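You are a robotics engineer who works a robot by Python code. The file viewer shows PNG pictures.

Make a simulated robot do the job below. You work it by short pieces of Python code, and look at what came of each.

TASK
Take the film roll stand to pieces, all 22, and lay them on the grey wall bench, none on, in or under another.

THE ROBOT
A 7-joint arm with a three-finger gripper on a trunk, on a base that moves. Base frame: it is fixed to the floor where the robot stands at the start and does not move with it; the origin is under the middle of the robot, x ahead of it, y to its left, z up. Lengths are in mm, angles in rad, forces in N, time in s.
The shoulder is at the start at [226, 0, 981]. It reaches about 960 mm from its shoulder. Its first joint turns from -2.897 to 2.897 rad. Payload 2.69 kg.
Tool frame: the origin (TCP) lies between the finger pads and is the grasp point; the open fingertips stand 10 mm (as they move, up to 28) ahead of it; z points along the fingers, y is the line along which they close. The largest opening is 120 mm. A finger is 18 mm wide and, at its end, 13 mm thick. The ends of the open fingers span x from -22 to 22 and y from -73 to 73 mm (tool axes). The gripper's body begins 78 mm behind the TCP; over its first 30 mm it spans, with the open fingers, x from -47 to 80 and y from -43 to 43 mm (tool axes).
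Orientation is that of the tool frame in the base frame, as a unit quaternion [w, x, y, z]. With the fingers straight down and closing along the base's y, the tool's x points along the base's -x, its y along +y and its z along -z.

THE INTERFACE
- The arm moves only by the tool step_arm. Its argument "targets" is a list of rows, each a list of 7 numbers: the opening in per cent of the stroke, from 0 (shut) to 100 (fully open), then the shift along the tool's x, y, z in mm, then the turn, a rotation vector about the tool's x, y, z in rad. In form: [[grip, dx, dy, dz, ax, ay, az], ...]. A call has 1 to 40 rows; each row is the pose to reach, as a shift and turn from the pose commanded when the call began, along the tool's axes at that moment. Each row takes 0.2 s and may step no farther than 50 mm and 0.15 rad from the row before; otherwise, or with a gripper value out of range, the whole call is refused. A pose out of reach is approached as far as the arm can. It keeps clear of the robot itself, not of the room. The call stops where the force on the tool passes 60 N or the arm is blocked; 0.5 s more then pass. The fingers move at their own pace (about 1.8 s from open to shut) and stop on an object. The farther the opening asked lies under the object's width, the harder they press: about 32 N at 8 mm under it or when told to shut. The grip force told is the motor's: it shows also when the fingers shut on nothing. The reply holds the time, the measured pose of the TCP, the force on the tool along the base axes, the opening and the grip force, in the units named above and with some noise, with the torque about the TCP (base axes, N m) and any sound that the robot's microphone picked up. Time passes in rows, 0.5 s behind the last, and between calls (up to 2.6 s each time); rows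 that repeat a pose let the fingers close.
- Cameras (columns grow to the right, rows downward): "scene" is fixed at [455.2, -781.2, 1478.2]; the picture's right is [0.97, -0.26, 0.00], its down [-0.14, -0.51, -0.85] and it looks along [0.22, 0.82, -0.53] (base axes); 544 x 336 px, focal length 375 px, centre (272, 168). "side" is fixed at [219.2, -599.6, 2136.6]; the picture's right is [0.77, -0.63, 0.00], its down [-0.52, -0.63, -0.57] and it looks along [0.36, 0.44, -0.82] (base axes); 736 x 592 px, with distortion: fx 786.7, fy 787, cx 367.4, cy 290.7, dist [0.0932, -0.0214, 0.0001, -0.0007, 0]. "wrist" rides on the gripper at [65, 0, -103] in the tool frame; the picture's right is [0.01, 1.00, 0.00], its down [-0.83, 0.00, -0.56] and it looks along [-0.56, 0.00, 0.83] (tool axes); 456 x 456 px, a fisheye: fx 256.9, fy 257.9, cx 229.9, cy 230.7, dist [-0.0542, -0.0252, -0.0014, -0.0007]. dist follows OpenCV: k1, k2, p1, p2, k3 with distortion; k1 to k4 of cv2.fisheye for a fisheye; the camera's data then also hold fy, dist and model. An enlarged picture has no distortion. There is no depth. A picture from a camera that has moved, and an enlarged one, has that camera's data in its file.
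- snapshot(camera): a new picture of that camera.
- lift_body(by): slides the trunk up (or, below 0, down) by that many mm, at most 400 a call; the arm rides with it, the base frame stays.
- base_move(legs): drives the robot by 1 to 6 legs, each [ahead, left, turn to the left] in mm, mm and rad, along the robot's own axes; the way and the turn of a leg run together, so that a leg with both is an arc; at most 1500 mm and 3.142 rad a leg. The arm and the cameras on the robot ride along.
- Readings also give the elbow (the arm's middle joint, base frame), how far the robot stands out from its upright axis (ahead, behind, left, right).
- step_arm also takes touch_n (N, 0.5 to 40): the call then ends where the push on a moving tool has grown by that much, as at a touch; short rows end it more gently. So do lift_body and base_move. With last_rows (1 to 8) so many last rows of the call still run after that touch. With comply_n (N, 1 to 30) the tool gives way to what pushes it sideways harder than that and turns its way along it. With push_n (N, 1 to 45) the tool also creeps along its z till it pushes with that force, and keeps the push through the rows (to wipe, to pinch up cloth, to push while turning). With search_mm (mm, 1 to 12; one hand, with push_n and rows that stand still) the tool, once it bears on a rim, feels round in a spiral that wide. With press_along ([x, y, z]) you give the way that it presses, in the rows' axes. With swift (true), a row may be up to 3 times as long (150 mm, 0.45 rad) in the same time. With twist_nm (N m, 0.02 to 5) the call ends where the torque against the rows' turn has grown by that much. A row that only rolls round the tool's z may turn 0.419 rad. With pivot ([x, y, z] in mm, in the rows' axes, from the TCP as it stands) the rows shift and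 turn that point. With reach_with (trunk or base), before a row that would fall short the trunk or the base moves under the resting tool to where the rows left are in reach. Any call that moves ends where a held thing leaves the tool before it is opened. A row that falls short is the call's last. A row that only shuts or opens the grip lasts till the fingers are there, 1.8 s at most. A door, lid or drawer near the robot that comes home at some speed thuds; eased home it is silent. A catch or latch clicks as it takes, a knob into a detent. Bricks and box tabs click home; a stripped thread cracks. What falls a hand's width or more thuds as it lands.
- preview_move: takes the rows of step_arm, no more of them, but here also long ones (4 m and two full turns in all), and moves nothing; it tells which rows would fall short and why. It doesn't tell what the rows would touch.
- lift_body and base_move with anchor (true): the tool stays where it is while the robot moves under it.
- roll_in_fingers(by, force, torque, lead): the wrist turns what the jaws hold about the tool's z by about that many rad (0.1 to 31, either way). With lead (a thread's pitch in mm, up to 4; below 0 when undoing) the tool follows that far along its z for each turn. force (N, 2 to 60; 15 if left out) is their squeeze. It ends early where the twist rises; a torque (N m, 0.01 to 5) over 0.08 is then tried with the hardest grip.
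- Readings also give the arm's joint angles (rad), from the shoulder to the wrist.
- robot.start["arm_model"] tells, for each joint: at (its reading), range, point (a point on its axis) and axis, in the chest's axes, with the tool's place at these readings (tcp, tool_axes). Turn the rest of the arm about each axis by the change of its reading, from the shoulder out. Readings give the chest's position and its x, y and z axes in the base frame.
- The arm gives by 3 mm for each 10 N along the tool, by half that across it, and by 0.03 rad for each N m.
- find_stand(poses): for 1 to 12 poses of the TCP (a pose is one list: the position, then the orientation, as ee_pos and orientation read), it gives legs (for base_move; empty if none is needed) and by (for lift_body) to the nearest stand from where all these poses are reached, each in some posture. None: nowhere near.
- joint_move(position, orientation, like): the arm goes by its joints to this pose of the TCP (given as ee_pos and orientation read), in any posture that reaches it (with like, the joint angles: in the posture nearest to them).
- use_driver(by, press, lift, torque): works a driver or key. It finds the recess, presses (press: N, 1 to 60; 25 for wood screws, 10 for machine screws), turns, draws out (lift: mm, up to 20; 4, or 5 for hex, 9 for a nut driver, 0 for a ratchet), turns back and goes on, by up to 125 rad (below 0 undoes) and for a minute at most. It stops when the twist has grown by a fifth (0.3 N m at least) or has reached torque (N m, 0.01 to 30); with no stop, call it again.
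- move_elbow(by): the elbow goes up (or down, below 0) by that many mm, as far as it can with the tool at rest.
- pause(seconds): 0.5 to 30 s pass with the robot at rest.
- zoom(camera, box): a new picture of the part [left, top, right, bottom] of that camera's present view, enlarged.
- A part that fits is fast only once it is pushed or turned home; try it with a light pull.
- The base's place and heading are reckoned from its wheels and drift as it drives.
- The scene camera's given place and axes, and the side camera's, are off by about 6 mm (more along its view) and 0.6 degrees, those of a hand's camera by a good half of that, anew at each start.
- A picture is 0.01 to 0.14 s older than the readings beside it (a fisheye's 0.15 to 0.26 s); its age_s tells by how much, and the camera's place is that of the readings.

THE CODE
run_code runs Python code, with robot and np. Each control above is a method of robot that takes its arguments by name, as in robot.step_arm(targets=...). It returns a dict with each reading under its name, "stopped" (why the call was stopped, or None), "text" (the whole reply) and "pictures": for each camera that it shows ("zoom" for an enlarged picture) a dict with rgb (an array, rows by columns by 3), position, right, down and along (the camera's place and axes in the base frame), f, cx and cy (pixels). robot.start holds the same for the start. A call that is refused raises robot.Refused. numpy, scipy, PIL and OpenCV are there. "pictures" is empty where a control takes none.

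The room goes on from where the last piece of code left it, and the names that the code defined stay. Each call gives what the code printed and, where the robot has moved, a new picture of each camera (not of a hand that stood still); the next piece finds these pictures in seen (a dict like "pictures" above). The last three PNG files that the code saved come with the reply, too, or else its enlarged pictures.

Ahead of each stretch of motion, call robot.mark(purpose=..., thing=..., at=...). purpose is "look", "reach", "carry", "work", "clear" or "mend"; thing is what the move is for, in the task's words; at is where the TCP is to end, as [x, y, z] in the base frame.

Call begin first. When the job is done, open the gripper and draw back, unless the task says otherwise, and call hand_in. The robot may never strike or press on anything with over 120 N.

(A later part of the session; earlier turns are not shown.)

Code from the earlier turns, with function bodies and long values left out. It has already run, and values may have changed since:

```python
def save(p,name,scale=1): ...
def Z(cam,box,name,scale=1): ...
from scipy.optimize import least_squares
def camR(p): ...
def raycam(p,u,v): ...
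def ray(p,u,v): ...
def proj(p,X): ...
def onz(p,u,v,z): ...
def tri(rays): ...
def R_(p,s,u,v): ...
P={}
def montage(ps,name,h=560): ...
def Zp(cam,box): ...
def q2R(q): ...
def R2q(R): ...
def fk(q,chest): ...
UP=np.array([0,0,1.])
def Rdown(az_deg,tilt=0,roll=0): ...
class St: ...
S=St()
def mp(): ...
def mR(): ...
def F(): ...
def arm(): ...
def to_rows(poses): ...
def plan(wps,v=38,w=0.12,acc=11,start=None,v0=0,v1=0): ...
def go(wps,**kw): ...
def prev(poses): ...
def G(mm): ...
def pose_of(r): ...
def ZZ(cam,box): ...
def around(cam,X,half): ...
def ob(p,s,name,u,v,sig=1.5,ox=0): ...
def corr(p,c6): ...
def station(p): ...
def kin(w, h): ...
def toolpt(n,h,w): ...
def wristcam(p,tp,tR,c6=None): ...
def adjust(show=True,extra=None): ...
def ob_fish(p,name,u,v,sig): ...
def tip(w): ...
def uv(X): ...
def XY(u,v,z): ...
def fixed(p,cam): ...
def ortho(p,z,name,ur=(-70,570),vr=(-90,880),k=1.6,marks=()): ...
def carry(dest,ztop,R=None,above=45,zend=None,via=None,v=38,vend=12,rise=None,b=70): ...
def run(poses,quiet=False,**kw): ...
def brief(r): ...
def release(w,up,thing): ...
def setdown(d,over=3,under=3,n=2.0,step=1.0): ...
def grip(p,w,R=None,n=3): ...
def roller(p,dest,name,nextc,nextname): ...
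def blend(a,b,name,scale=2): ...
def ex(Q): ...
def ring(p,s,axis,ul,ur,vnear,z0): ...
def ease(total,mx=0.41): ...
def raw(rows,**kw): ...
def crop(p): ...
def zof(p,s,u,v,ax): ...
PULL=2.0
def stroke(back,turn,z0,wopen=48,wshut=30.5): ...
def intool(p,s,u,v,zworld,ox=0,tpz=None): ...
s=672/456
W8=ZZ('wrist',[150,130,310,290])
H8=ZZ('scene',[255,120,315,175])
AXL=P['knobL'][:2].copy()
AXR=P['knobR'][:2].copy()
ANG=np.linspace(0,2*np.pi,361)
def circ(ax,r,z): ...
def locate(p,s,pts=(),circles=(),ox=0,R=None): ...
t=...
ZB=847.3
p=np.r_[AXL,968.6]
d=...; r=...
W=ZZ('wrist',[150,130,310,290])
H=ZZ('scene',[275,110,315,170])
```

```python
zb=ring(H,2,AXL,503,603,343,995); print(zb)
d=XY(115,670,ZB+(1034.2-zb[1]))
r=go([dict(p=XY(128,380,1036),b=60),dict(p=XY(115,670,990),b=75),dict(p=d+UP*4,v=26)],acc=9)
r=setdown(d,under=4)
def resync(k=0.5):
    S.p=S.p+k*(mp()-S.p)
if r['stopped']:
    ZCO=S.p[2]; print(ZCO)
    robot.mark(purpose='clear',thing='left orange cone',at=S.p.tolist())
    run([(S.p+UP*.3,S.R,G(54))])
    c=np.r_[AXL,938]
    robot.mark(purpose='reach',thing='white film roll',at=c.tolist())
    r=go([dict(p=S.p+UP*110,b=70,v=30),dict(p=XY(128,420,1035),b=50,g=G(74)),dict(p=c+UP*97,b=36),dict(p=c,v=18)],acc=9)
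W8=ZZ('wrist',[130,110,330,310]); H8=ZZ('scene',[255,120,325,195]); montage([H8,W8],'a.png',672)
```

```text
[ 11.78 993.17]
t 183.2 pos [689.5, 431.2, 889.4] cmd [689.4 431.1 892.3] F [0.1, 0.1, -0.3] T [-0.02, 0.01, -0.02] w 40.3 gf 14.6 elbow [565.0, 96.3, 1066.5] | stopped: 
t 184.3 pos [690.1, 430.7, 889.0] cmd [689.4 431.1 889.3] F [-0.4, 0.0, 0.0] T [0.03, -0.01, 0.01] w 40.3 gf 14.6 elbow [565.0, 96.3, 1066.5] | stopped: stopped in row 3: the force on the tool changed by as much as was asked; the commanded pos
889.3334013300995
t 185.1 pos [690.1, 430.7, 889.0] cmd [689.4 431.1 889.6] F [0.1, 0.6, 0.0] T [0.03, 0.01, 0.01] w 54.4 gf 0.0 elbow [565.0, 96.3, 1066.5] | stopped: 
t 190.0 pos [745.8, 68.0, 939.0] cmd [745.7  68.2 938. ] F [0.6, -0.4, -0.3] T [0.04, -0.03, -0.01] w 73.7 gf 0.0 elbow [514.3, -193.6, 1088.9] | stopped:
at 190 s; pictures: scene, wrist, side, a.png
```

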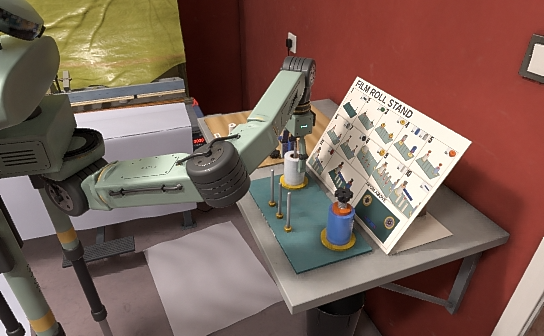

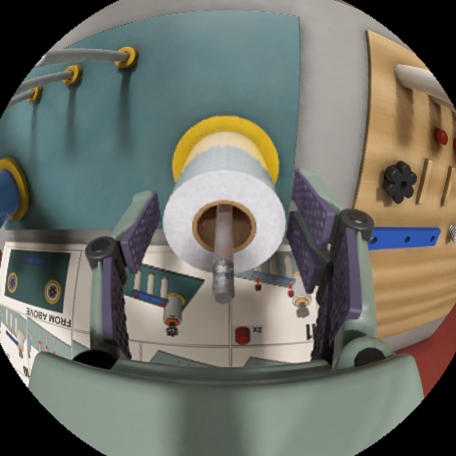

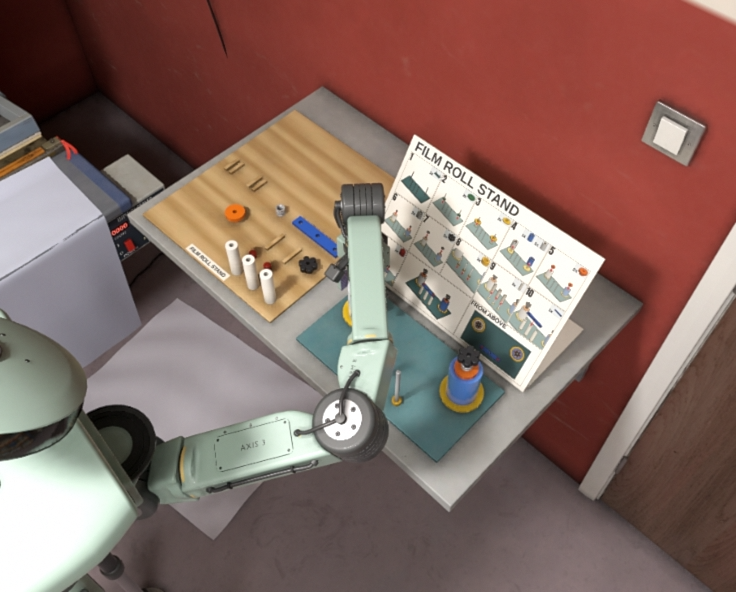

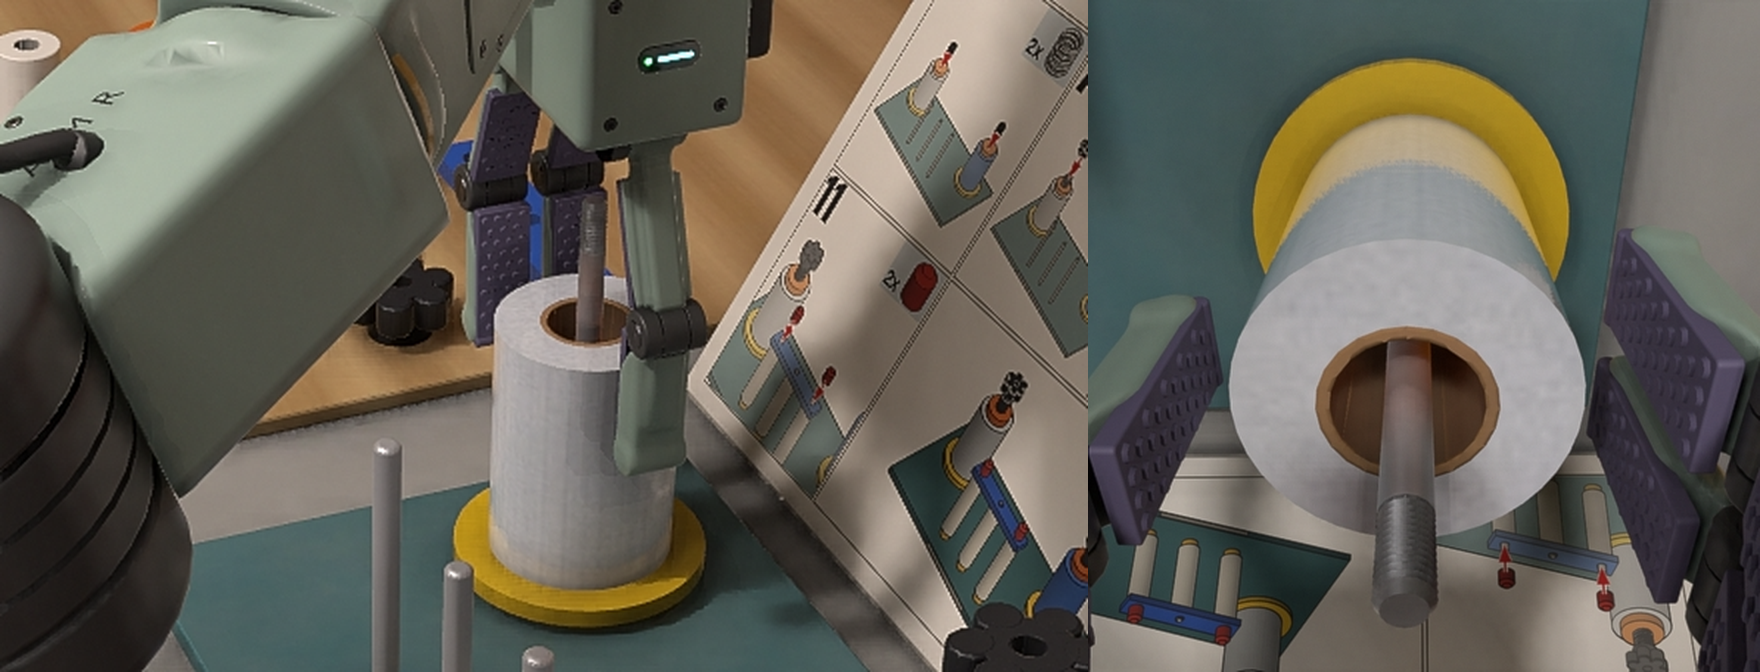

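```python
t=locate(W8,s,pts=[(np.r_[AXL,982],1405,610)],circles=[(AXL,28.8,940,dict(l=1229,r=1586,t=239)),(AXL,39.8,860,dict(l=1253,r=1569))],ox=1088)
S.p=t.copy(); p=np.r_[AXL,t[2]]
r=grip(p,50.5)
if 54<r['gripper_width']<60 and np.linalg.norm(F())<5:
    d=XY(35,665,p[2]-860.3+ZB)
    robot.mark(purpose='carry',thing='white film roll, to the bench',at=d.tolist())
    r=run([(p+UP*z,S.R,S.g) for z in (3,9,18)])
    if np.linalg.norm(F())<6: r=go([dict(p=p+UP*136,v=22)],acc=8)
W=ZZ('wrist',[130,90,330,290]); H=ZZ('scene',[265,110,325,195]); montage([H,W],'a.png',672)
```

```text
true TCP [746.23  68.12 939.27] cmd-true [-0.52  0.03 -1.27] res [ 0.4  0.3  0.5 -0.1 -0.3 -0.5 -0.9]
t 191.3 pos [745.3, 69.2, 938.4] cmd [745.7  68.2 939.3] F [-1.4, 0.6, 0.2] T [-0.01, -0.01, 0.05] w 56.8 gf 18.9 elbow [513.4, -192.1, 1089.4] | stopped: 
    ['mean force: [0.14, -0.09, 0.04]']
t 192.3 pos [744.3, 68.0, 956.4] cmd [745.7  68.2 957.3] F [0.0, 0.9, -0.9] T [0.0, -0.02, -0.01] w 56.8 gf 19.0 elbow [513.1, -191.2, 1094.9] | stopped: 
t 194.3 pos [745.2, 69.2, 1075.1] cmd [ 745.7   68.2 1075.3] F [-0.6, 0.5, -0.9] T [-0.03, 0.01, -0.01] w 56.8 gf 19.2 elbow [508.3, -152.5, 1151.4] | stopped:
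at 194 s; pictures: scene, wrist, side, a.png
```

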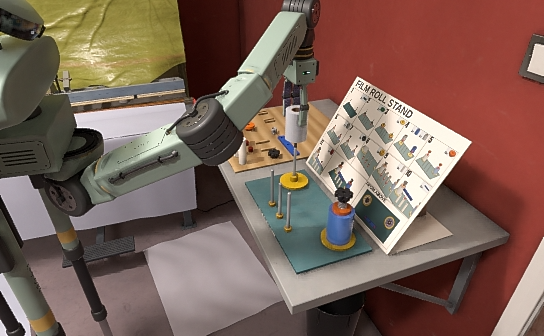

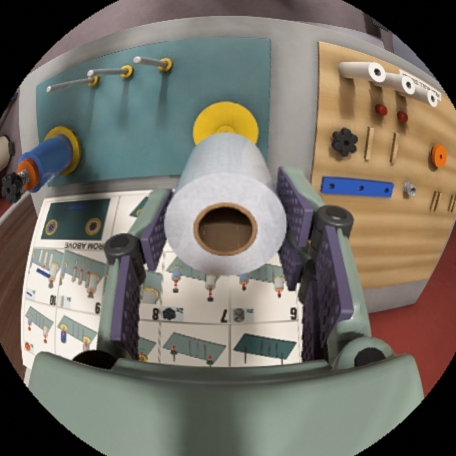

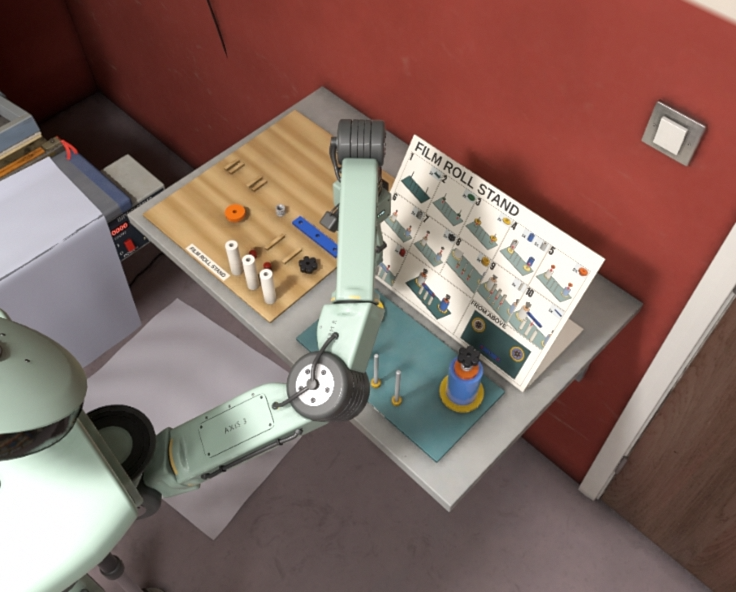

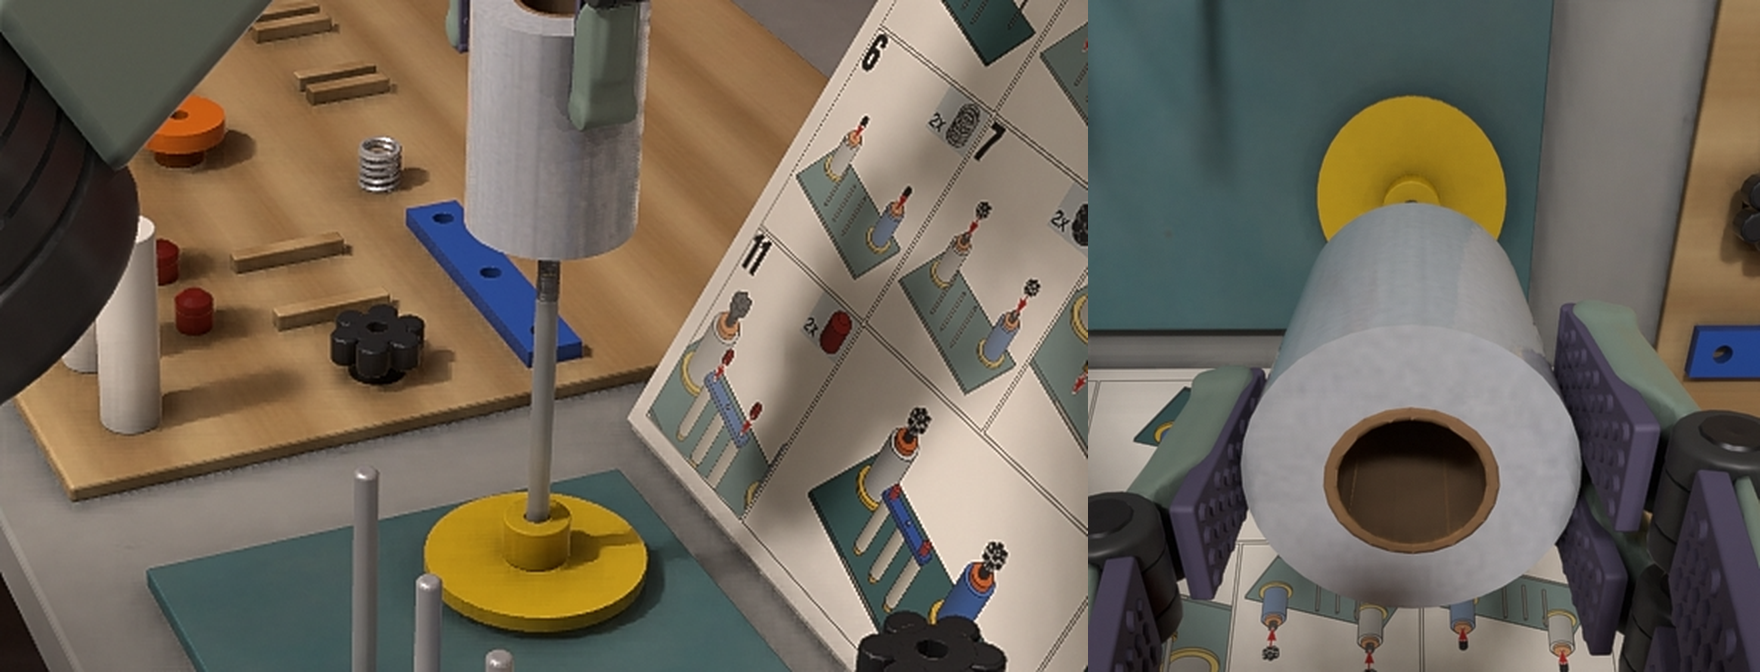

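```python
print('hub top',ring(H,2,AXL,504,571,534,876),'hub bottom',ring(H,2,AXL,504,570,571,860))
r=go([dict(p=XY(110,400,1076),b=70),dict(p=XY(35,665,1050),b=70),dict(p=d+UP*4,v=26)],acc=9)
r=setdown(d,under=4,n=2.5)
if r['stopped']:
    ZRO=S.p[2]; print(ZRO)
    robot.mark(purpose='clear',thing='white film roll',at=S.p.tolist())
    run([(S.p+UP*.3,S.R,G(72))])
    # the hand turns on the way to the start of the first undoing stroke
    RK=Rdown(36.7)
    c=np.r_[AXR,1030]
    robot.mark(purpose='reach',thing='right star knob',at=[c[0],c[1],1003])
    r=go([dict(p=S.p+UP*100,b=55,v=28),dict(p=XY(95,350,1055),R=Rdown(111.7),b=80,g=G(60)),dict(p=c+UP*22,R=RK,b=22,g=G(52)),dict(p=c,v=14)],acc=9,w=0.135); arm()
W9=ZZ('wrist',[150,100,310,260]); H9=ZZ('scene',[315,160,375,225]); montage([H9,W9],'a.png',672); print(r['text'])
```

```text
hub top [ 11.89 876.75] hub bottom [ 11.81 860.85]
t 198.2 pos [610.4, 416.5, 927.6] cmd [610.6 416.8 930.3] F [-0.1, 0.1, -1.7] T [-0.01, -0.02, -0.04] w 56.8 gf 18.9 elbow [555.6, 64.1, 1116.1] | stopped: 
t 199.5 pos [610.4, 416.5, 927.2] cmd [610.6 416.8 927.2] F [0.3, -0.1, 0.3] T [0.0, 0.0, 0.02] w 56.8 gf 19.3 elbow [555.6, 64.1, 1116.1] | stopped: stopped in row 4: the force on the tool changed by as much as was asked; the commanded pos
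927.2
t 200.2 pos [610.4, 416.5, 927.2] cmd [610.6 416.8 927.5] F [-0.5, -0.2, -1.0] T [0.01, 0.01, 0.01] w 72.5 gf 0.0 elbow [557.0, 61.4, 1110.3] | stopped: 
t 206.3 pos [774.4, -178.4, 1032.4] cmd [ 775.2 -178.6 1030. ] F [0.1, 0.5, 0.3] T [-0.04, 0.0, -0.01] w 52.3 gf 0.1 elbow [433.0, -237.5, 1155.6] | stopped: 
q [0.965, 2.073, -1.489, 1.15, -1.133, 1.831, -0.375] elbow [433.0, -237.5, 1155.6] chest [125.8, 0.8, 982.1] dR [-0.22  0.29 -0.02]
clock: 206.3
ee_pos: [774.4, -178.4, 1032.4]
orientation: [0.001, 0.949, 0.315, 0.003]
wrist_force: [0.1, 0.5, 0.3]
torque: [-0.04, 0.0, -0.01]
gripper_width: 52.3
gripper_force: 0.1
joint angles: [0.965, 2.073, -1.489, 1.15, -1.133, 1.831, -0.375]
elbow: [433.0, -237.5, 1155.6]
joints allow a turn about the tool's z of: [3.316, -2.618]
trunk travel left (down, up): [-559.0, 54.0]
robot x, y, heading: [0.1, -1.0, -0.0]
stands out: [851.0, 306.0, 306.0, 312.0]
chest position: [125.8, 0.8, 982.1]
chest axes: [[1.0, 0.0, 0.0], [0.0, 1.0, 0.0], [0.0, 0.0, 1.0]]
at 206 s; pictures: scene, wrist, side, a.png
```

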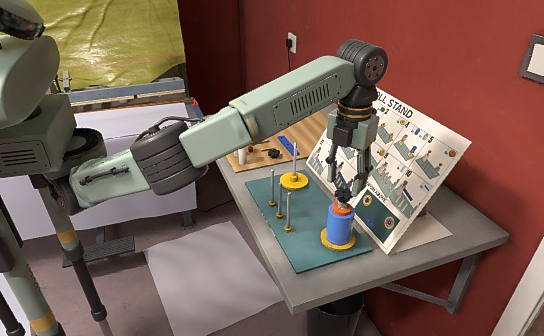

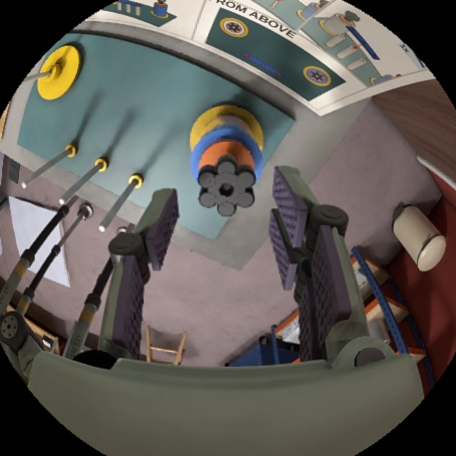

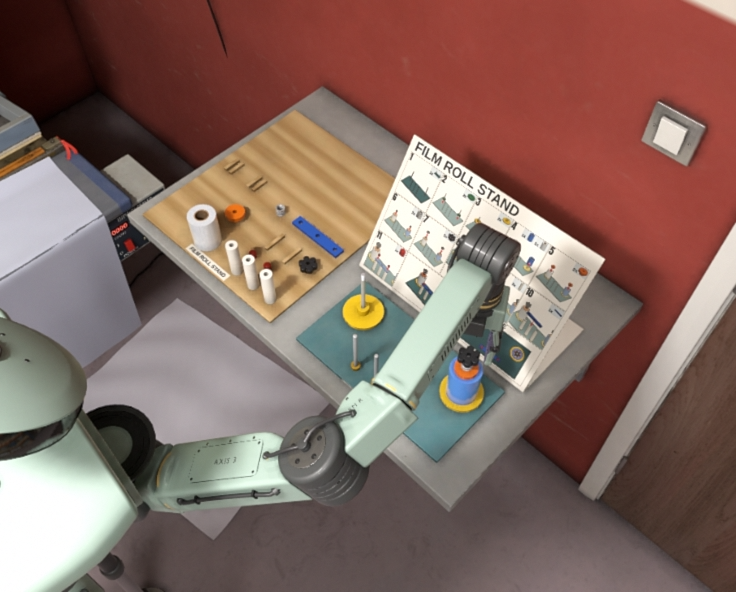

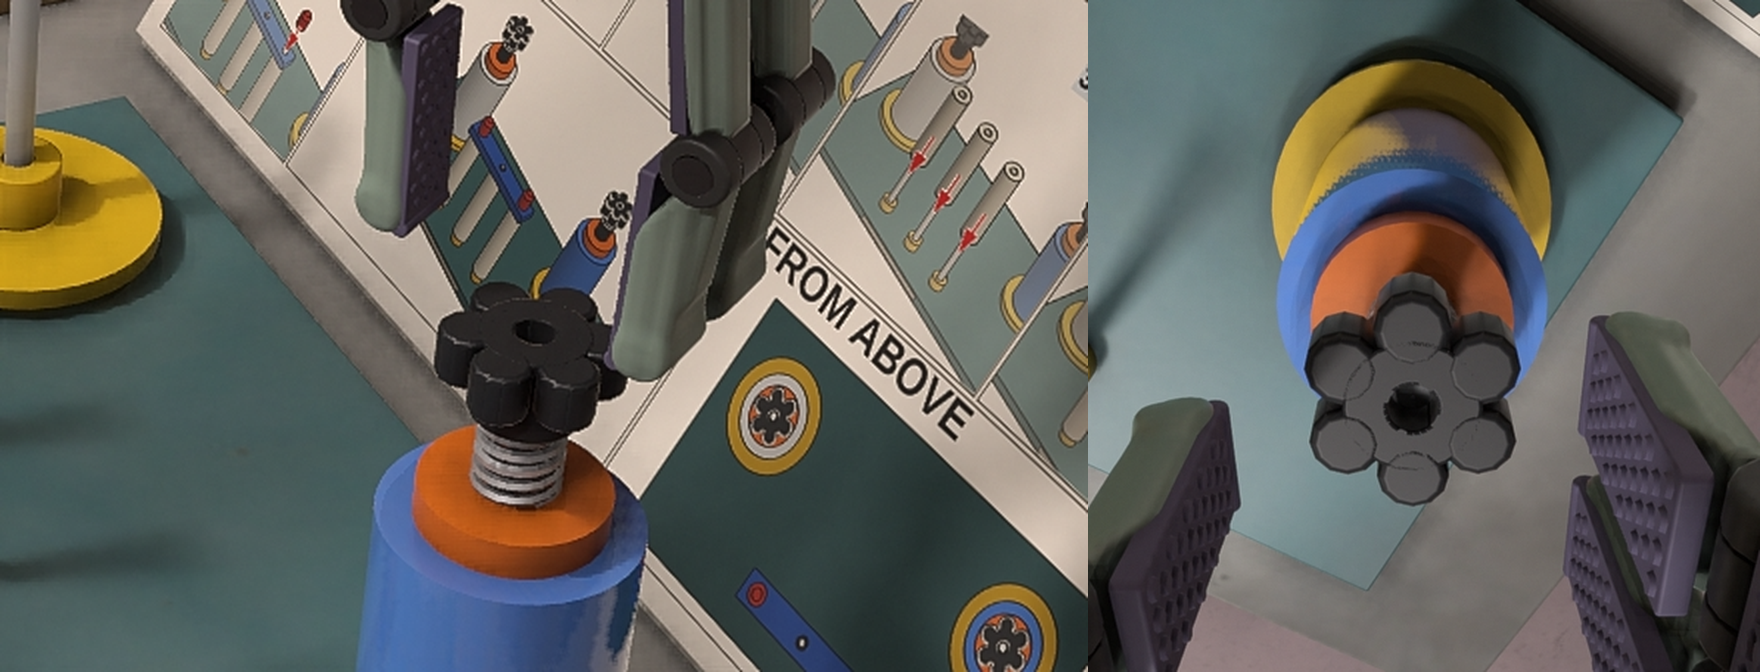

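```python
t=locate(W9,s,pts=[(np.r_[AXR,988.4],1412,409)],circles=[(AXR,20.8,948.6,dict(l=1311,r=1513)),(AXR,28.8,940,dict(l=1277,r=1548,t=166)),(AXR,39.8,860,dict(l=1271,r=1552))],ox=1088)
q=wristcam(W9,t,mR()); print('plate corners',onz(q,(1682-1088)/s,119/s,849),P['plate_fr'],onz(q,(1367-1088)/s,590/s,849),P['plate_nr'])
S.p=t.copy(); p=np.r_[AXR,1002.8]; dl=S.R.T@(p-S.p); print(dl)
if np.linalg.norm(dl[:2])<4:
    e=ease(np.pi,0.33)
    rows=[[G(50),dl[0]*min(1,2*c),dl[1]*min(1,2*c),dl[2]*c,0,0,np.pi*c] for c in e]
    r=raw(rows)
    robot.mark(purpose='work',thing='right star knob: unscrew it',at=(S.p+UP*7).tolist())
    pics=[ZZ('scene',[330,178,358,212])]
    r=stroke(0,np.radians(300),0)
    pics.append(ZZ('scene',[330,178,358,212]))
    W=ZZ('wrist',[150,130,310,290]); montage(pics+[W],'a.png',480)
```

```text
true TCP [ 773.71 -178.18 1030.55] cmd-true [ 1.45 -0.46 -0.55] res [ 0.6 -1.3 -0.9  1.2 -1.3  0.2  1.5  0.3 -0.1]
plate corners [ 840.3 -224.6  849. ] [ 840.33 -225.21  849.02] [ 654.54 -246.8   849.  ] [ 653.64 -248.11  849.03]
[ 0.89  1.24 27.75]
Traceback (most recent call last):
  File "code49", line 8, in <module>
    r=raw(rows)
  File "code36", line 7, in raw
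    r=robot.step_arm(targets=[[float(v) for v in row] for row in rows],**kw); S.r=r
Refused: row 2 steps farther than a row can; nothing moved
at 206 s; pictures: scene, wrist, side
```

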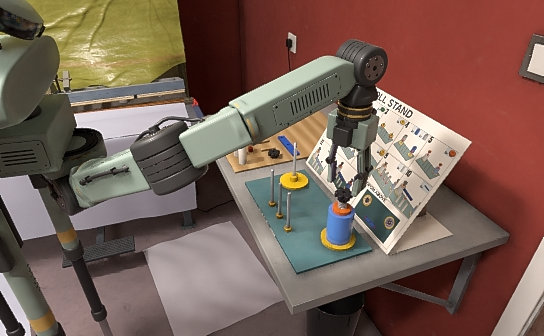

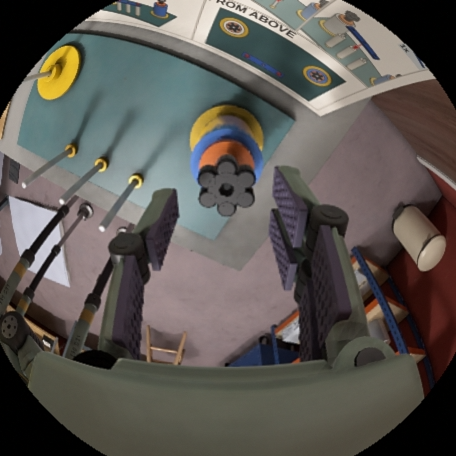

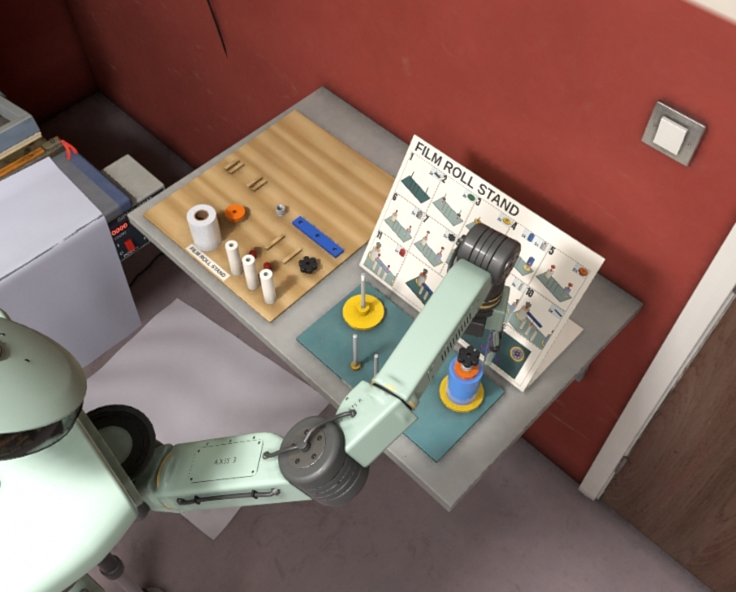

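```python
rows=[[G(50),dl[0]*min(1,2*c),dl[1]*min(1,2*c),dl[2]*c,0,0,a] for c,a in zip((.12,.38,.66,.88,1.),(.08,.22,.36,.50,.64))]
rows+=[[G(50),dl[0],dl[1],dl[2],0,0,.64+(np.pi-.64)*c] for c in ease(np.pi-.64)]
r=raw(rows)
robot.mark(purpose='work',thing='right star knob: unscrew it',at=(S.p+UP*7).tolist())
pics=[ZZ('scene',[330,178,358,212])]; Wa=ZZ('wrist',[150,130,310,290])
r=stroke(0,np.radians(300),0)
pics.append(ZZ('scene',[330,178,358,212]))
W=ZZ('wrist',[150,130,310,290]); montage(pics,'a.png',480); montage([Wa,W],'b.png',560)
```

```text
t 209.3 pos [777.5, -179.0, 1003.5] cmd [ 775.2 -178.6 1002.8] F [0.0, 0.0, -0.2] T [-0.04, 0.0, 0.0] w 49.4 gf 0.1 elbow [432.3, -239.0, 1159.4] | stopped: 
t 213.3 pos [776.0, -180.8, 1005.6] cmd [ 775.2 -178.6 1005.8] F [-1.5, -2.9, -2.6] T [0.0, -0.05, -0.02] w 36.3 gf 18.3 elbow [452.2, -256.1, 1103.1] | stopped:
at 213 s; pictures: scene, wrist, side, a.png, b.png
```

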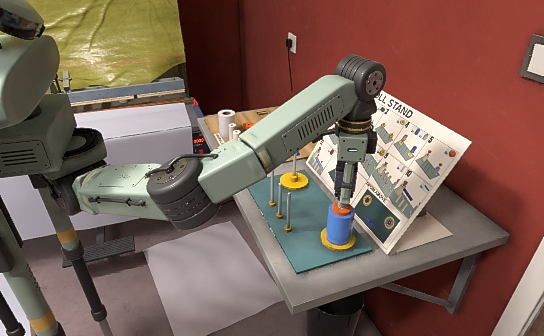

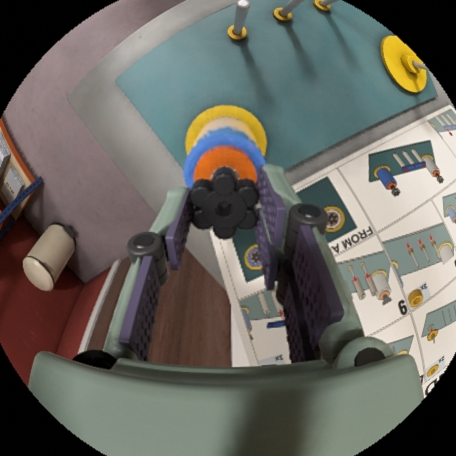

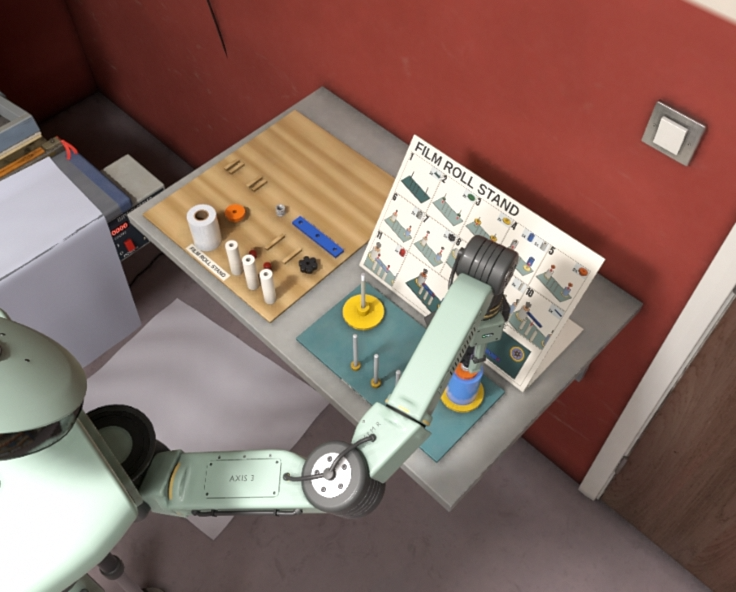

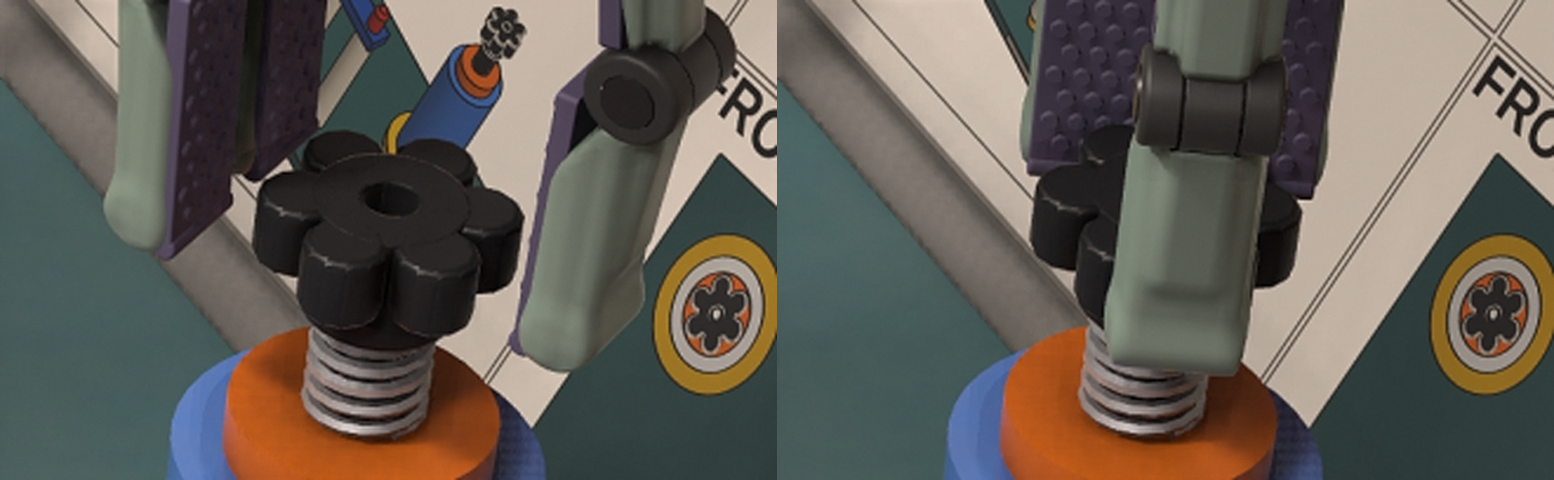

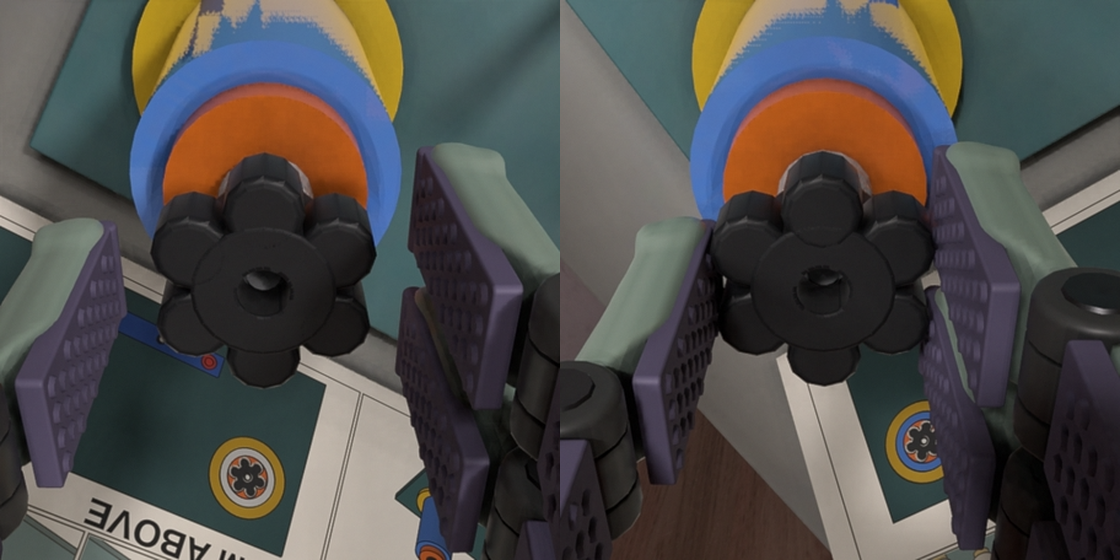

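```python
pics=[]
for i in range(4):
    r=stroke(np.radians(300),np.radians(300),PULL)
    pics.append(ZZ('scene',[332,178,356,210]))
    if r['stopped'] or np.linalg.norm(F())<1.2 or np.linalg.norm(F()[:2])>8 or not 34<r['gripper_width']<41: break
montage([crop(p) for p in pics],'a.png',448)
W=ZZ('wrist',[150,130,310,290]); Hs=ZZ('side',[440,330,500,400]); montage([Hs,W],'b.png',560)
```

```text
t 221.0 pos [776.7, -178.8, 1005.2] cmd [ 775.2 -178.6 1006.9] F [0.2, -4.4, -3.3] T [-0.02, -0.02, -0.04] w 36.3 gf 18.8 elbow [443.9, -259.4, 1111.1] | stopped: 
t 228.5 pos [776.7, -180.1, 1008.5] cmd [ 775.2 -178.6 1007.9] F [0.7, -4.1, -3.1] T [0.06, -0.09, -0.01] w 36.3 gf 18.2 elbow [447.3, -256.7, 1107.5] | stopped: 
t 236.0 pos [777.3, -180.1, 1008.2] cmd [ 775.2 -178.6 1009. ] F [1.8, -3.1, -2.6] T [-0.06, 0.0, 0.01] w 36.3 gf 18.3 elbow [449.0, -256.8, 1104.0] | stopped: 
t 243.5 pos [775.9, -179.5, 1010.6] cmd [ 775.2 -178.6 1010. ] F [0.0, -2.5, -0.4] T [-0.06, 0.01, -0.06] w 36.3 gf 18.5 elbow [448.4, -254.3, 1105.1] | stopped:
at 244 s; pictures: scene, wrist, side, a.png, b.png
```

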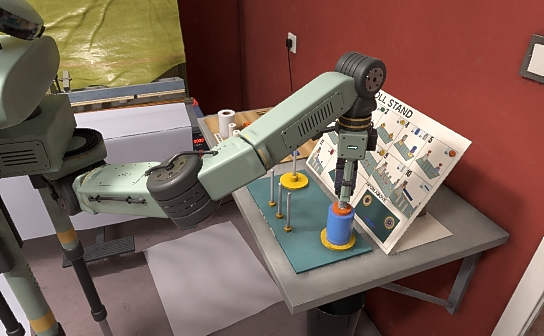

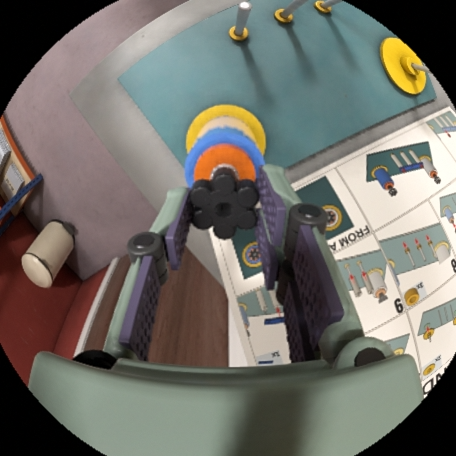

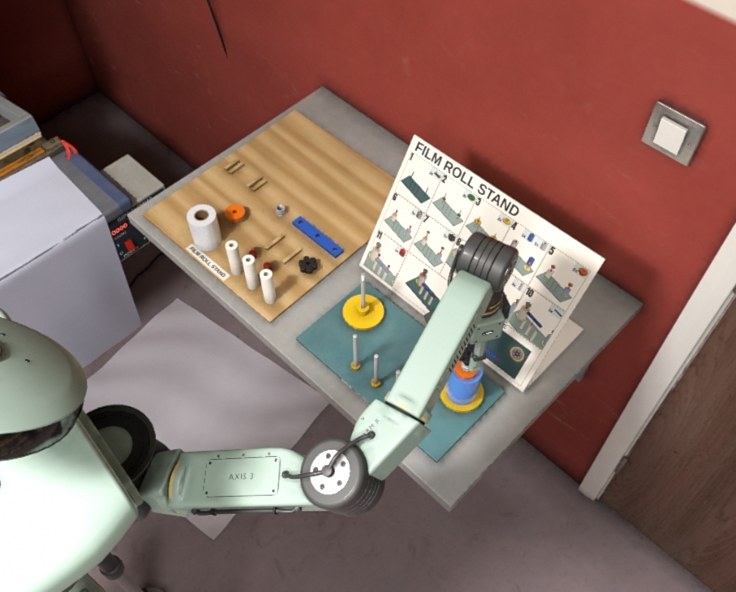

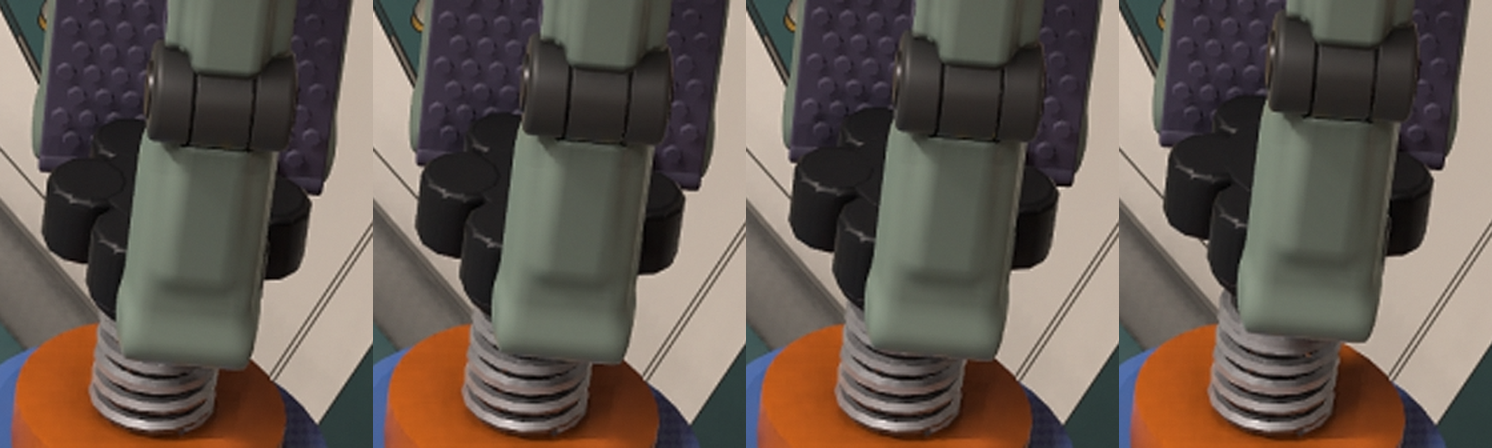

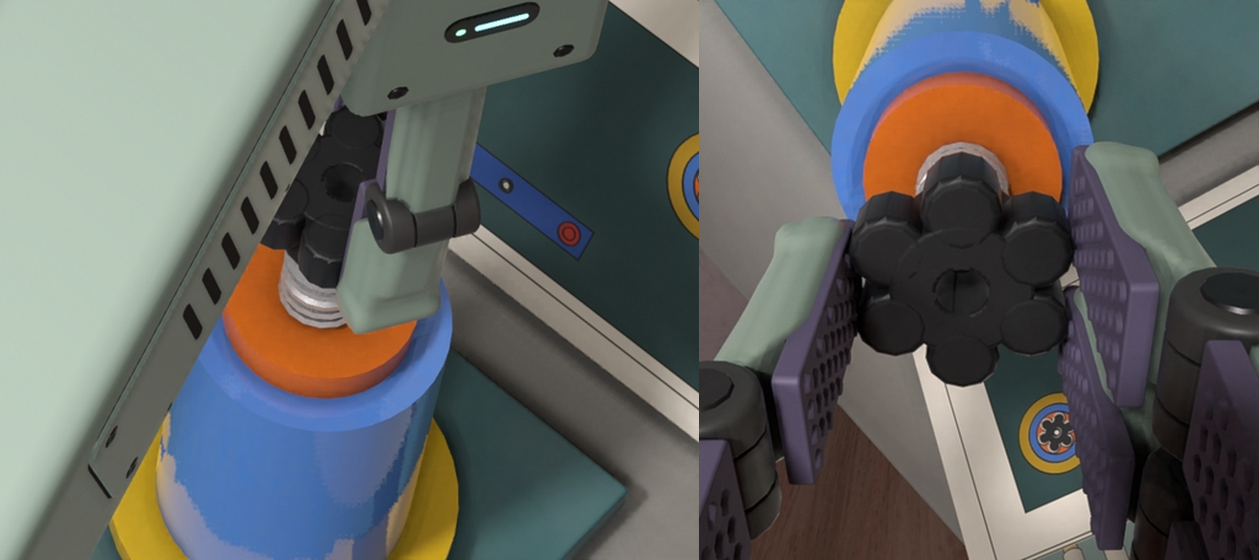

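```python
d=XY(122,608,882.3)
robot.mark(purpose='carry',thing='right star knob, to the bench',at=d.tolist())
p0=S.p+np.array([0,-0.4,0])
r=run([(p0+UP*z,S.R,S.g) for z in (2,5,9,14,20)],touch_n=5)
if not r['stopped'] and r['gripper_width']>34 and np.linalg.norm(F())<2:
    RA=Rdown(96.7)
    r=go([dict(p=XY(126,120,1050),b=50),dict(p=XY(124,380,1050),R=RA,b=70),dict(p=XY(122,608,1005),b=75),dict(p=d+UP*4.5,v=26)],acc=9)
    r=setdown(d,under=4)
    if r['stopped']:
        robot.mark(purpose='clear',thing='right star knob',at=S.p.tolist())
        run([(S.p+UP*.3,S.R,G(48))])
        c=np.r_[AXR,981]
        robot.mark(purpose='reach',thing='right spring',at=c.tolist())
        r=go([dict(p=S.p+UP*120,b=75,v=30),dict(p=XY(125,380,1048),b=70,g=G(34)),dict(p=c+UP*60,b=35),dict(p=c,v=15)],acc=9)
W8=ZZ('wrist',[150,130,310,290]); H8=ZZ('side',around('side',d,55)); montage([H8,W8],'a.png',672)
```

```text
t 244.9 pos [775.7, -178.3, 1031.5] cmd [ 775.2 -179.  1030. ] F [0.1, -0.2, -0.1] T [0.02, 0.0, 0.02] w 36.3 gf 18.5 elbow [452.8, -247.6, 1115.7] | stopped: 
t 250.4 pos [705.7, 369.6, 885.6] cmd [703.6 370.3 886.8] F [0.8, 0.4, -0.3] T [0.0, 0.0, 0.01] w 36.3 gf 18.8 elbow [564.4, 33.6, 1095.6] | stopped: 
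t 251.9 pos [705.4, 370.5, 883.8] cmd [703.6 370.3 883.8] F [0.8, 0.2, 0.1] T [0.0, -0.03, 0.01] w 36.3 gf 18.7 elbow [566.5, 35.6, 1091.7] | stopped: stopped in row 5: the force on the tool changed by as much as was asked; the commanded pos
t 252.4 pos [705.4, 370.5, 883.8] cmd [703.6 370.3 884.1] F [-0.2, -0.1, -0.1] T [-0.01, -0.01, 0.01] w 47.5 gf 0.1 elbow [566.5, 35.6, 1091.7] | stopped: 
t 257.9 pos [775.5, -179.4, 983.8] cmd [ 775.2 -178.6  981. ] F [-1.1, 0.0, 0.1] T [-0.01, 0.01, 0.01] w 34.3 gf 0.0 elbow [442.7, -261.7, 1104.0] | stopped:
at 258 s; pictures: scene, wrist, side, a.png
```

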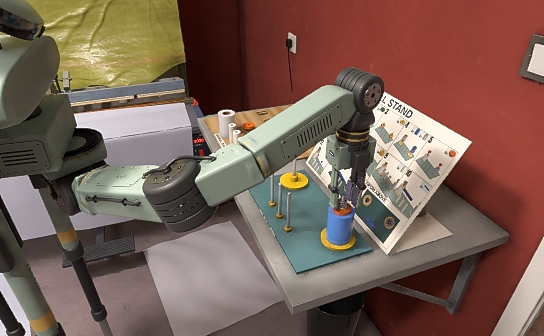

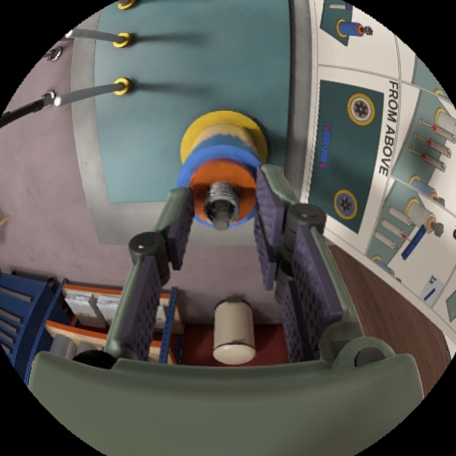

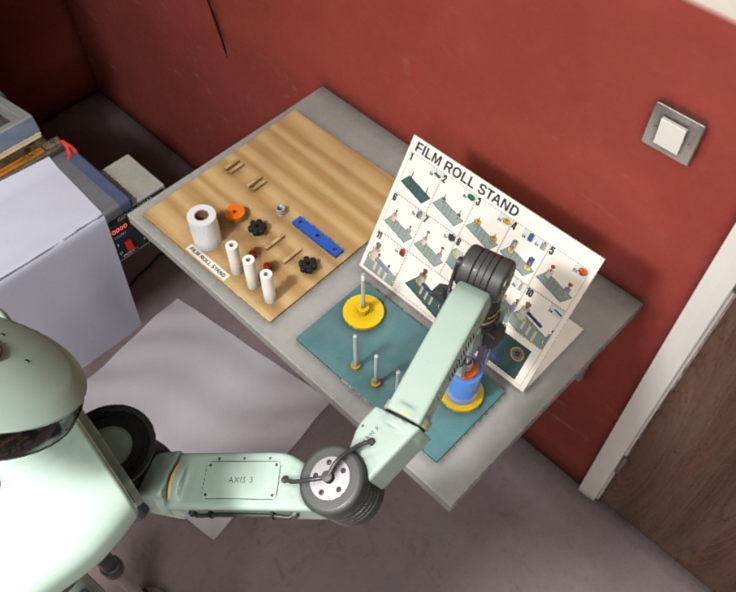

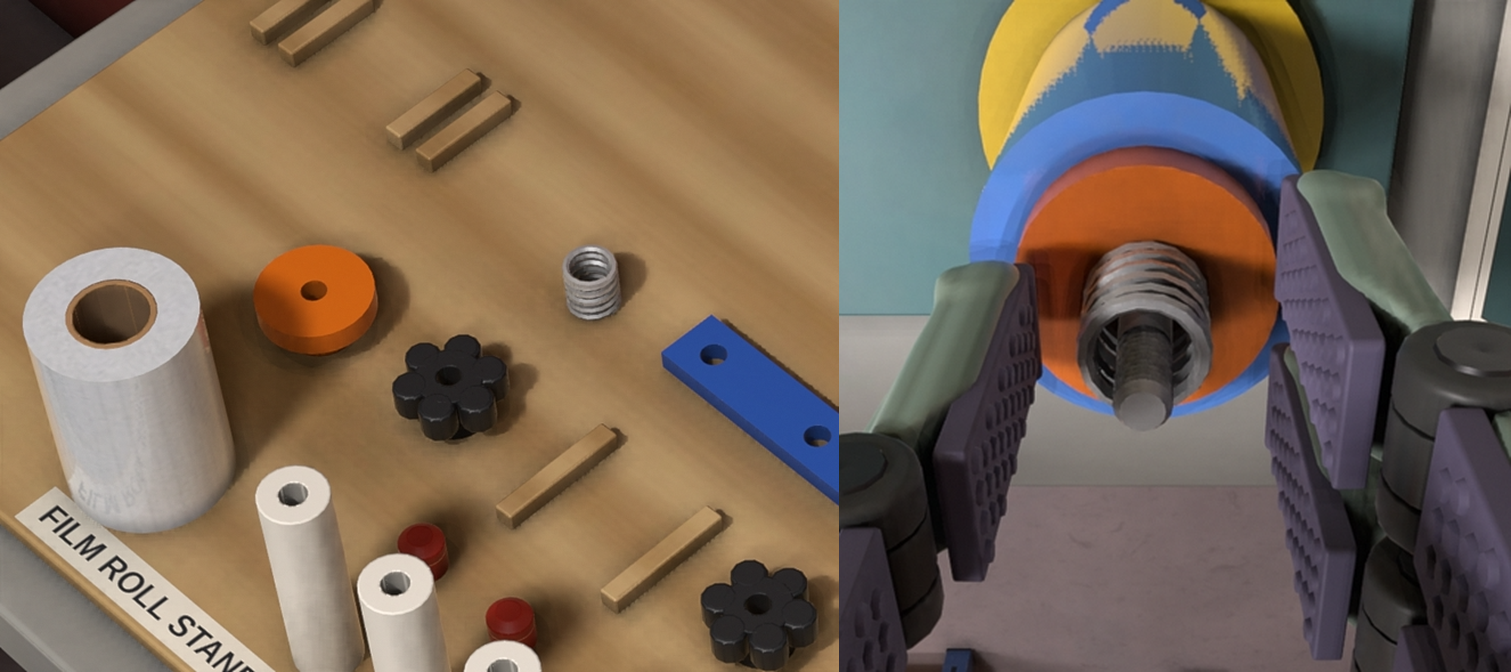

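```python
t=locate(W8,s,pts=[(np.r_[AXR,982],1142,407)],circles=[(AXR,20.8,948.6,dict(l=1015,r=1278,t=165)),(AXR,28.8,940,dict(l=970,t=92)),(AXR,39.8,860,dict(l=978,r=1325))],ox=839)
S.p=t.copy(); p=np.r_[AXR,980.5]; print(S.R.T@(p-t))
r=grip(p,14.5)
if 16<r['gripper_width']<21:
    d=XY(178,657,879.3)
    robot.mark(purpose='carry',thing='right spring, to the bench',at=d.tolist())
    r=go([dict(p=p+UP*72,v=16,b=28),dict(p=XY(135,380,1050),b=70),dict(p=XY(178,657,990),b=75),dict(p=d+UP*4,v=26)],acc=9)
    r=setdown(d,under=3.5,n=1.5)
    if r['stopped']:
        robot.mark(purpose='clear',thing='right spring',at=S.p.tolist())
        run([(S.p+UP*.3,S.R,G(31))])
        c=np.r_[AXR,972]
        robot.mark(purpose='reach',thing='right orange cone',at=c.tolist())
        r=go([dict(p=S.p+UP*110,b=75,v=30),dict(p=XY(130,400,1048),b=70,g=G(54)),dict(p=c+UP*68,b=36),dict(p=c,v=15)],acc=9)
W8=ZZ('wrist',[150,130,310,290]); H8=ZZ('side',around('side',d,55)); montage([H8,W8],'a.png',672)
```

```text
true TCP [ 776.57 -177.2   987.22] cmd-true [-1.41 -1.44 -6.22] res [ 0.2  1.2 -1.6  0.4 -1.1  0.8 -0.2  2.3 -2. ]
[-1.27 -1.57  6.72]
t 258.6 pos [775.0, -180.7, 977.7] cmd [ 775.2 -178.6  980.5] F [-1.1, 0.1, 1.7] T [-0.02, 0.11, 0.01] w 18.0 gf 9.8 elbow [442.3, -265.1, 1099.4] | stopped: 
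    ['mean force: [0.01, 0.08, 1.54]']
t 264.7 pos [753.4, 424.4, 877.8] cmd [753.5 425.5 883.3] F [-0.3, 0.3, 0.9] T [0.0, 0.01, 0.01] w 18.0 gf 10.1 elbow [553.6, 123.2, 1066.4] | stopped: 
t 265.9 pos [753.5, 424.6, 876.2] cmd [753.5 425.5 879.3] F [0.3, -1.1, 1.0] T [0.0, 0.0, 0.0] w 18.0 gf 9.7 elbow [553.6, 123.2, 1066.4] | stopped: stopped in row 4: the force on the tool changed by as much as was asked; the commanded pos
t 266.4 pos [753.6, 424.6, 876.7] cmd [753.5 425.5 879.6] F [0.9, -0.4, 1.3] T [0.01, 0.02, -0.02] w 31.1 gf 0.0 elbow [553.6, 123.2, 1066.4] | stopped: 
t 272.4 pos [775.9, -180.0, 971.0] cmd [ 775.2 -178.6  972. ] F [-0.1, 0.6, -0.3] T [0.02, 0.01, 0.02] w 53.7 gf 0.1 elbow [442.6, -270.3, 1096.4] | stopped:
at 272 s; pictures: scene, wrist, side, a.png
```

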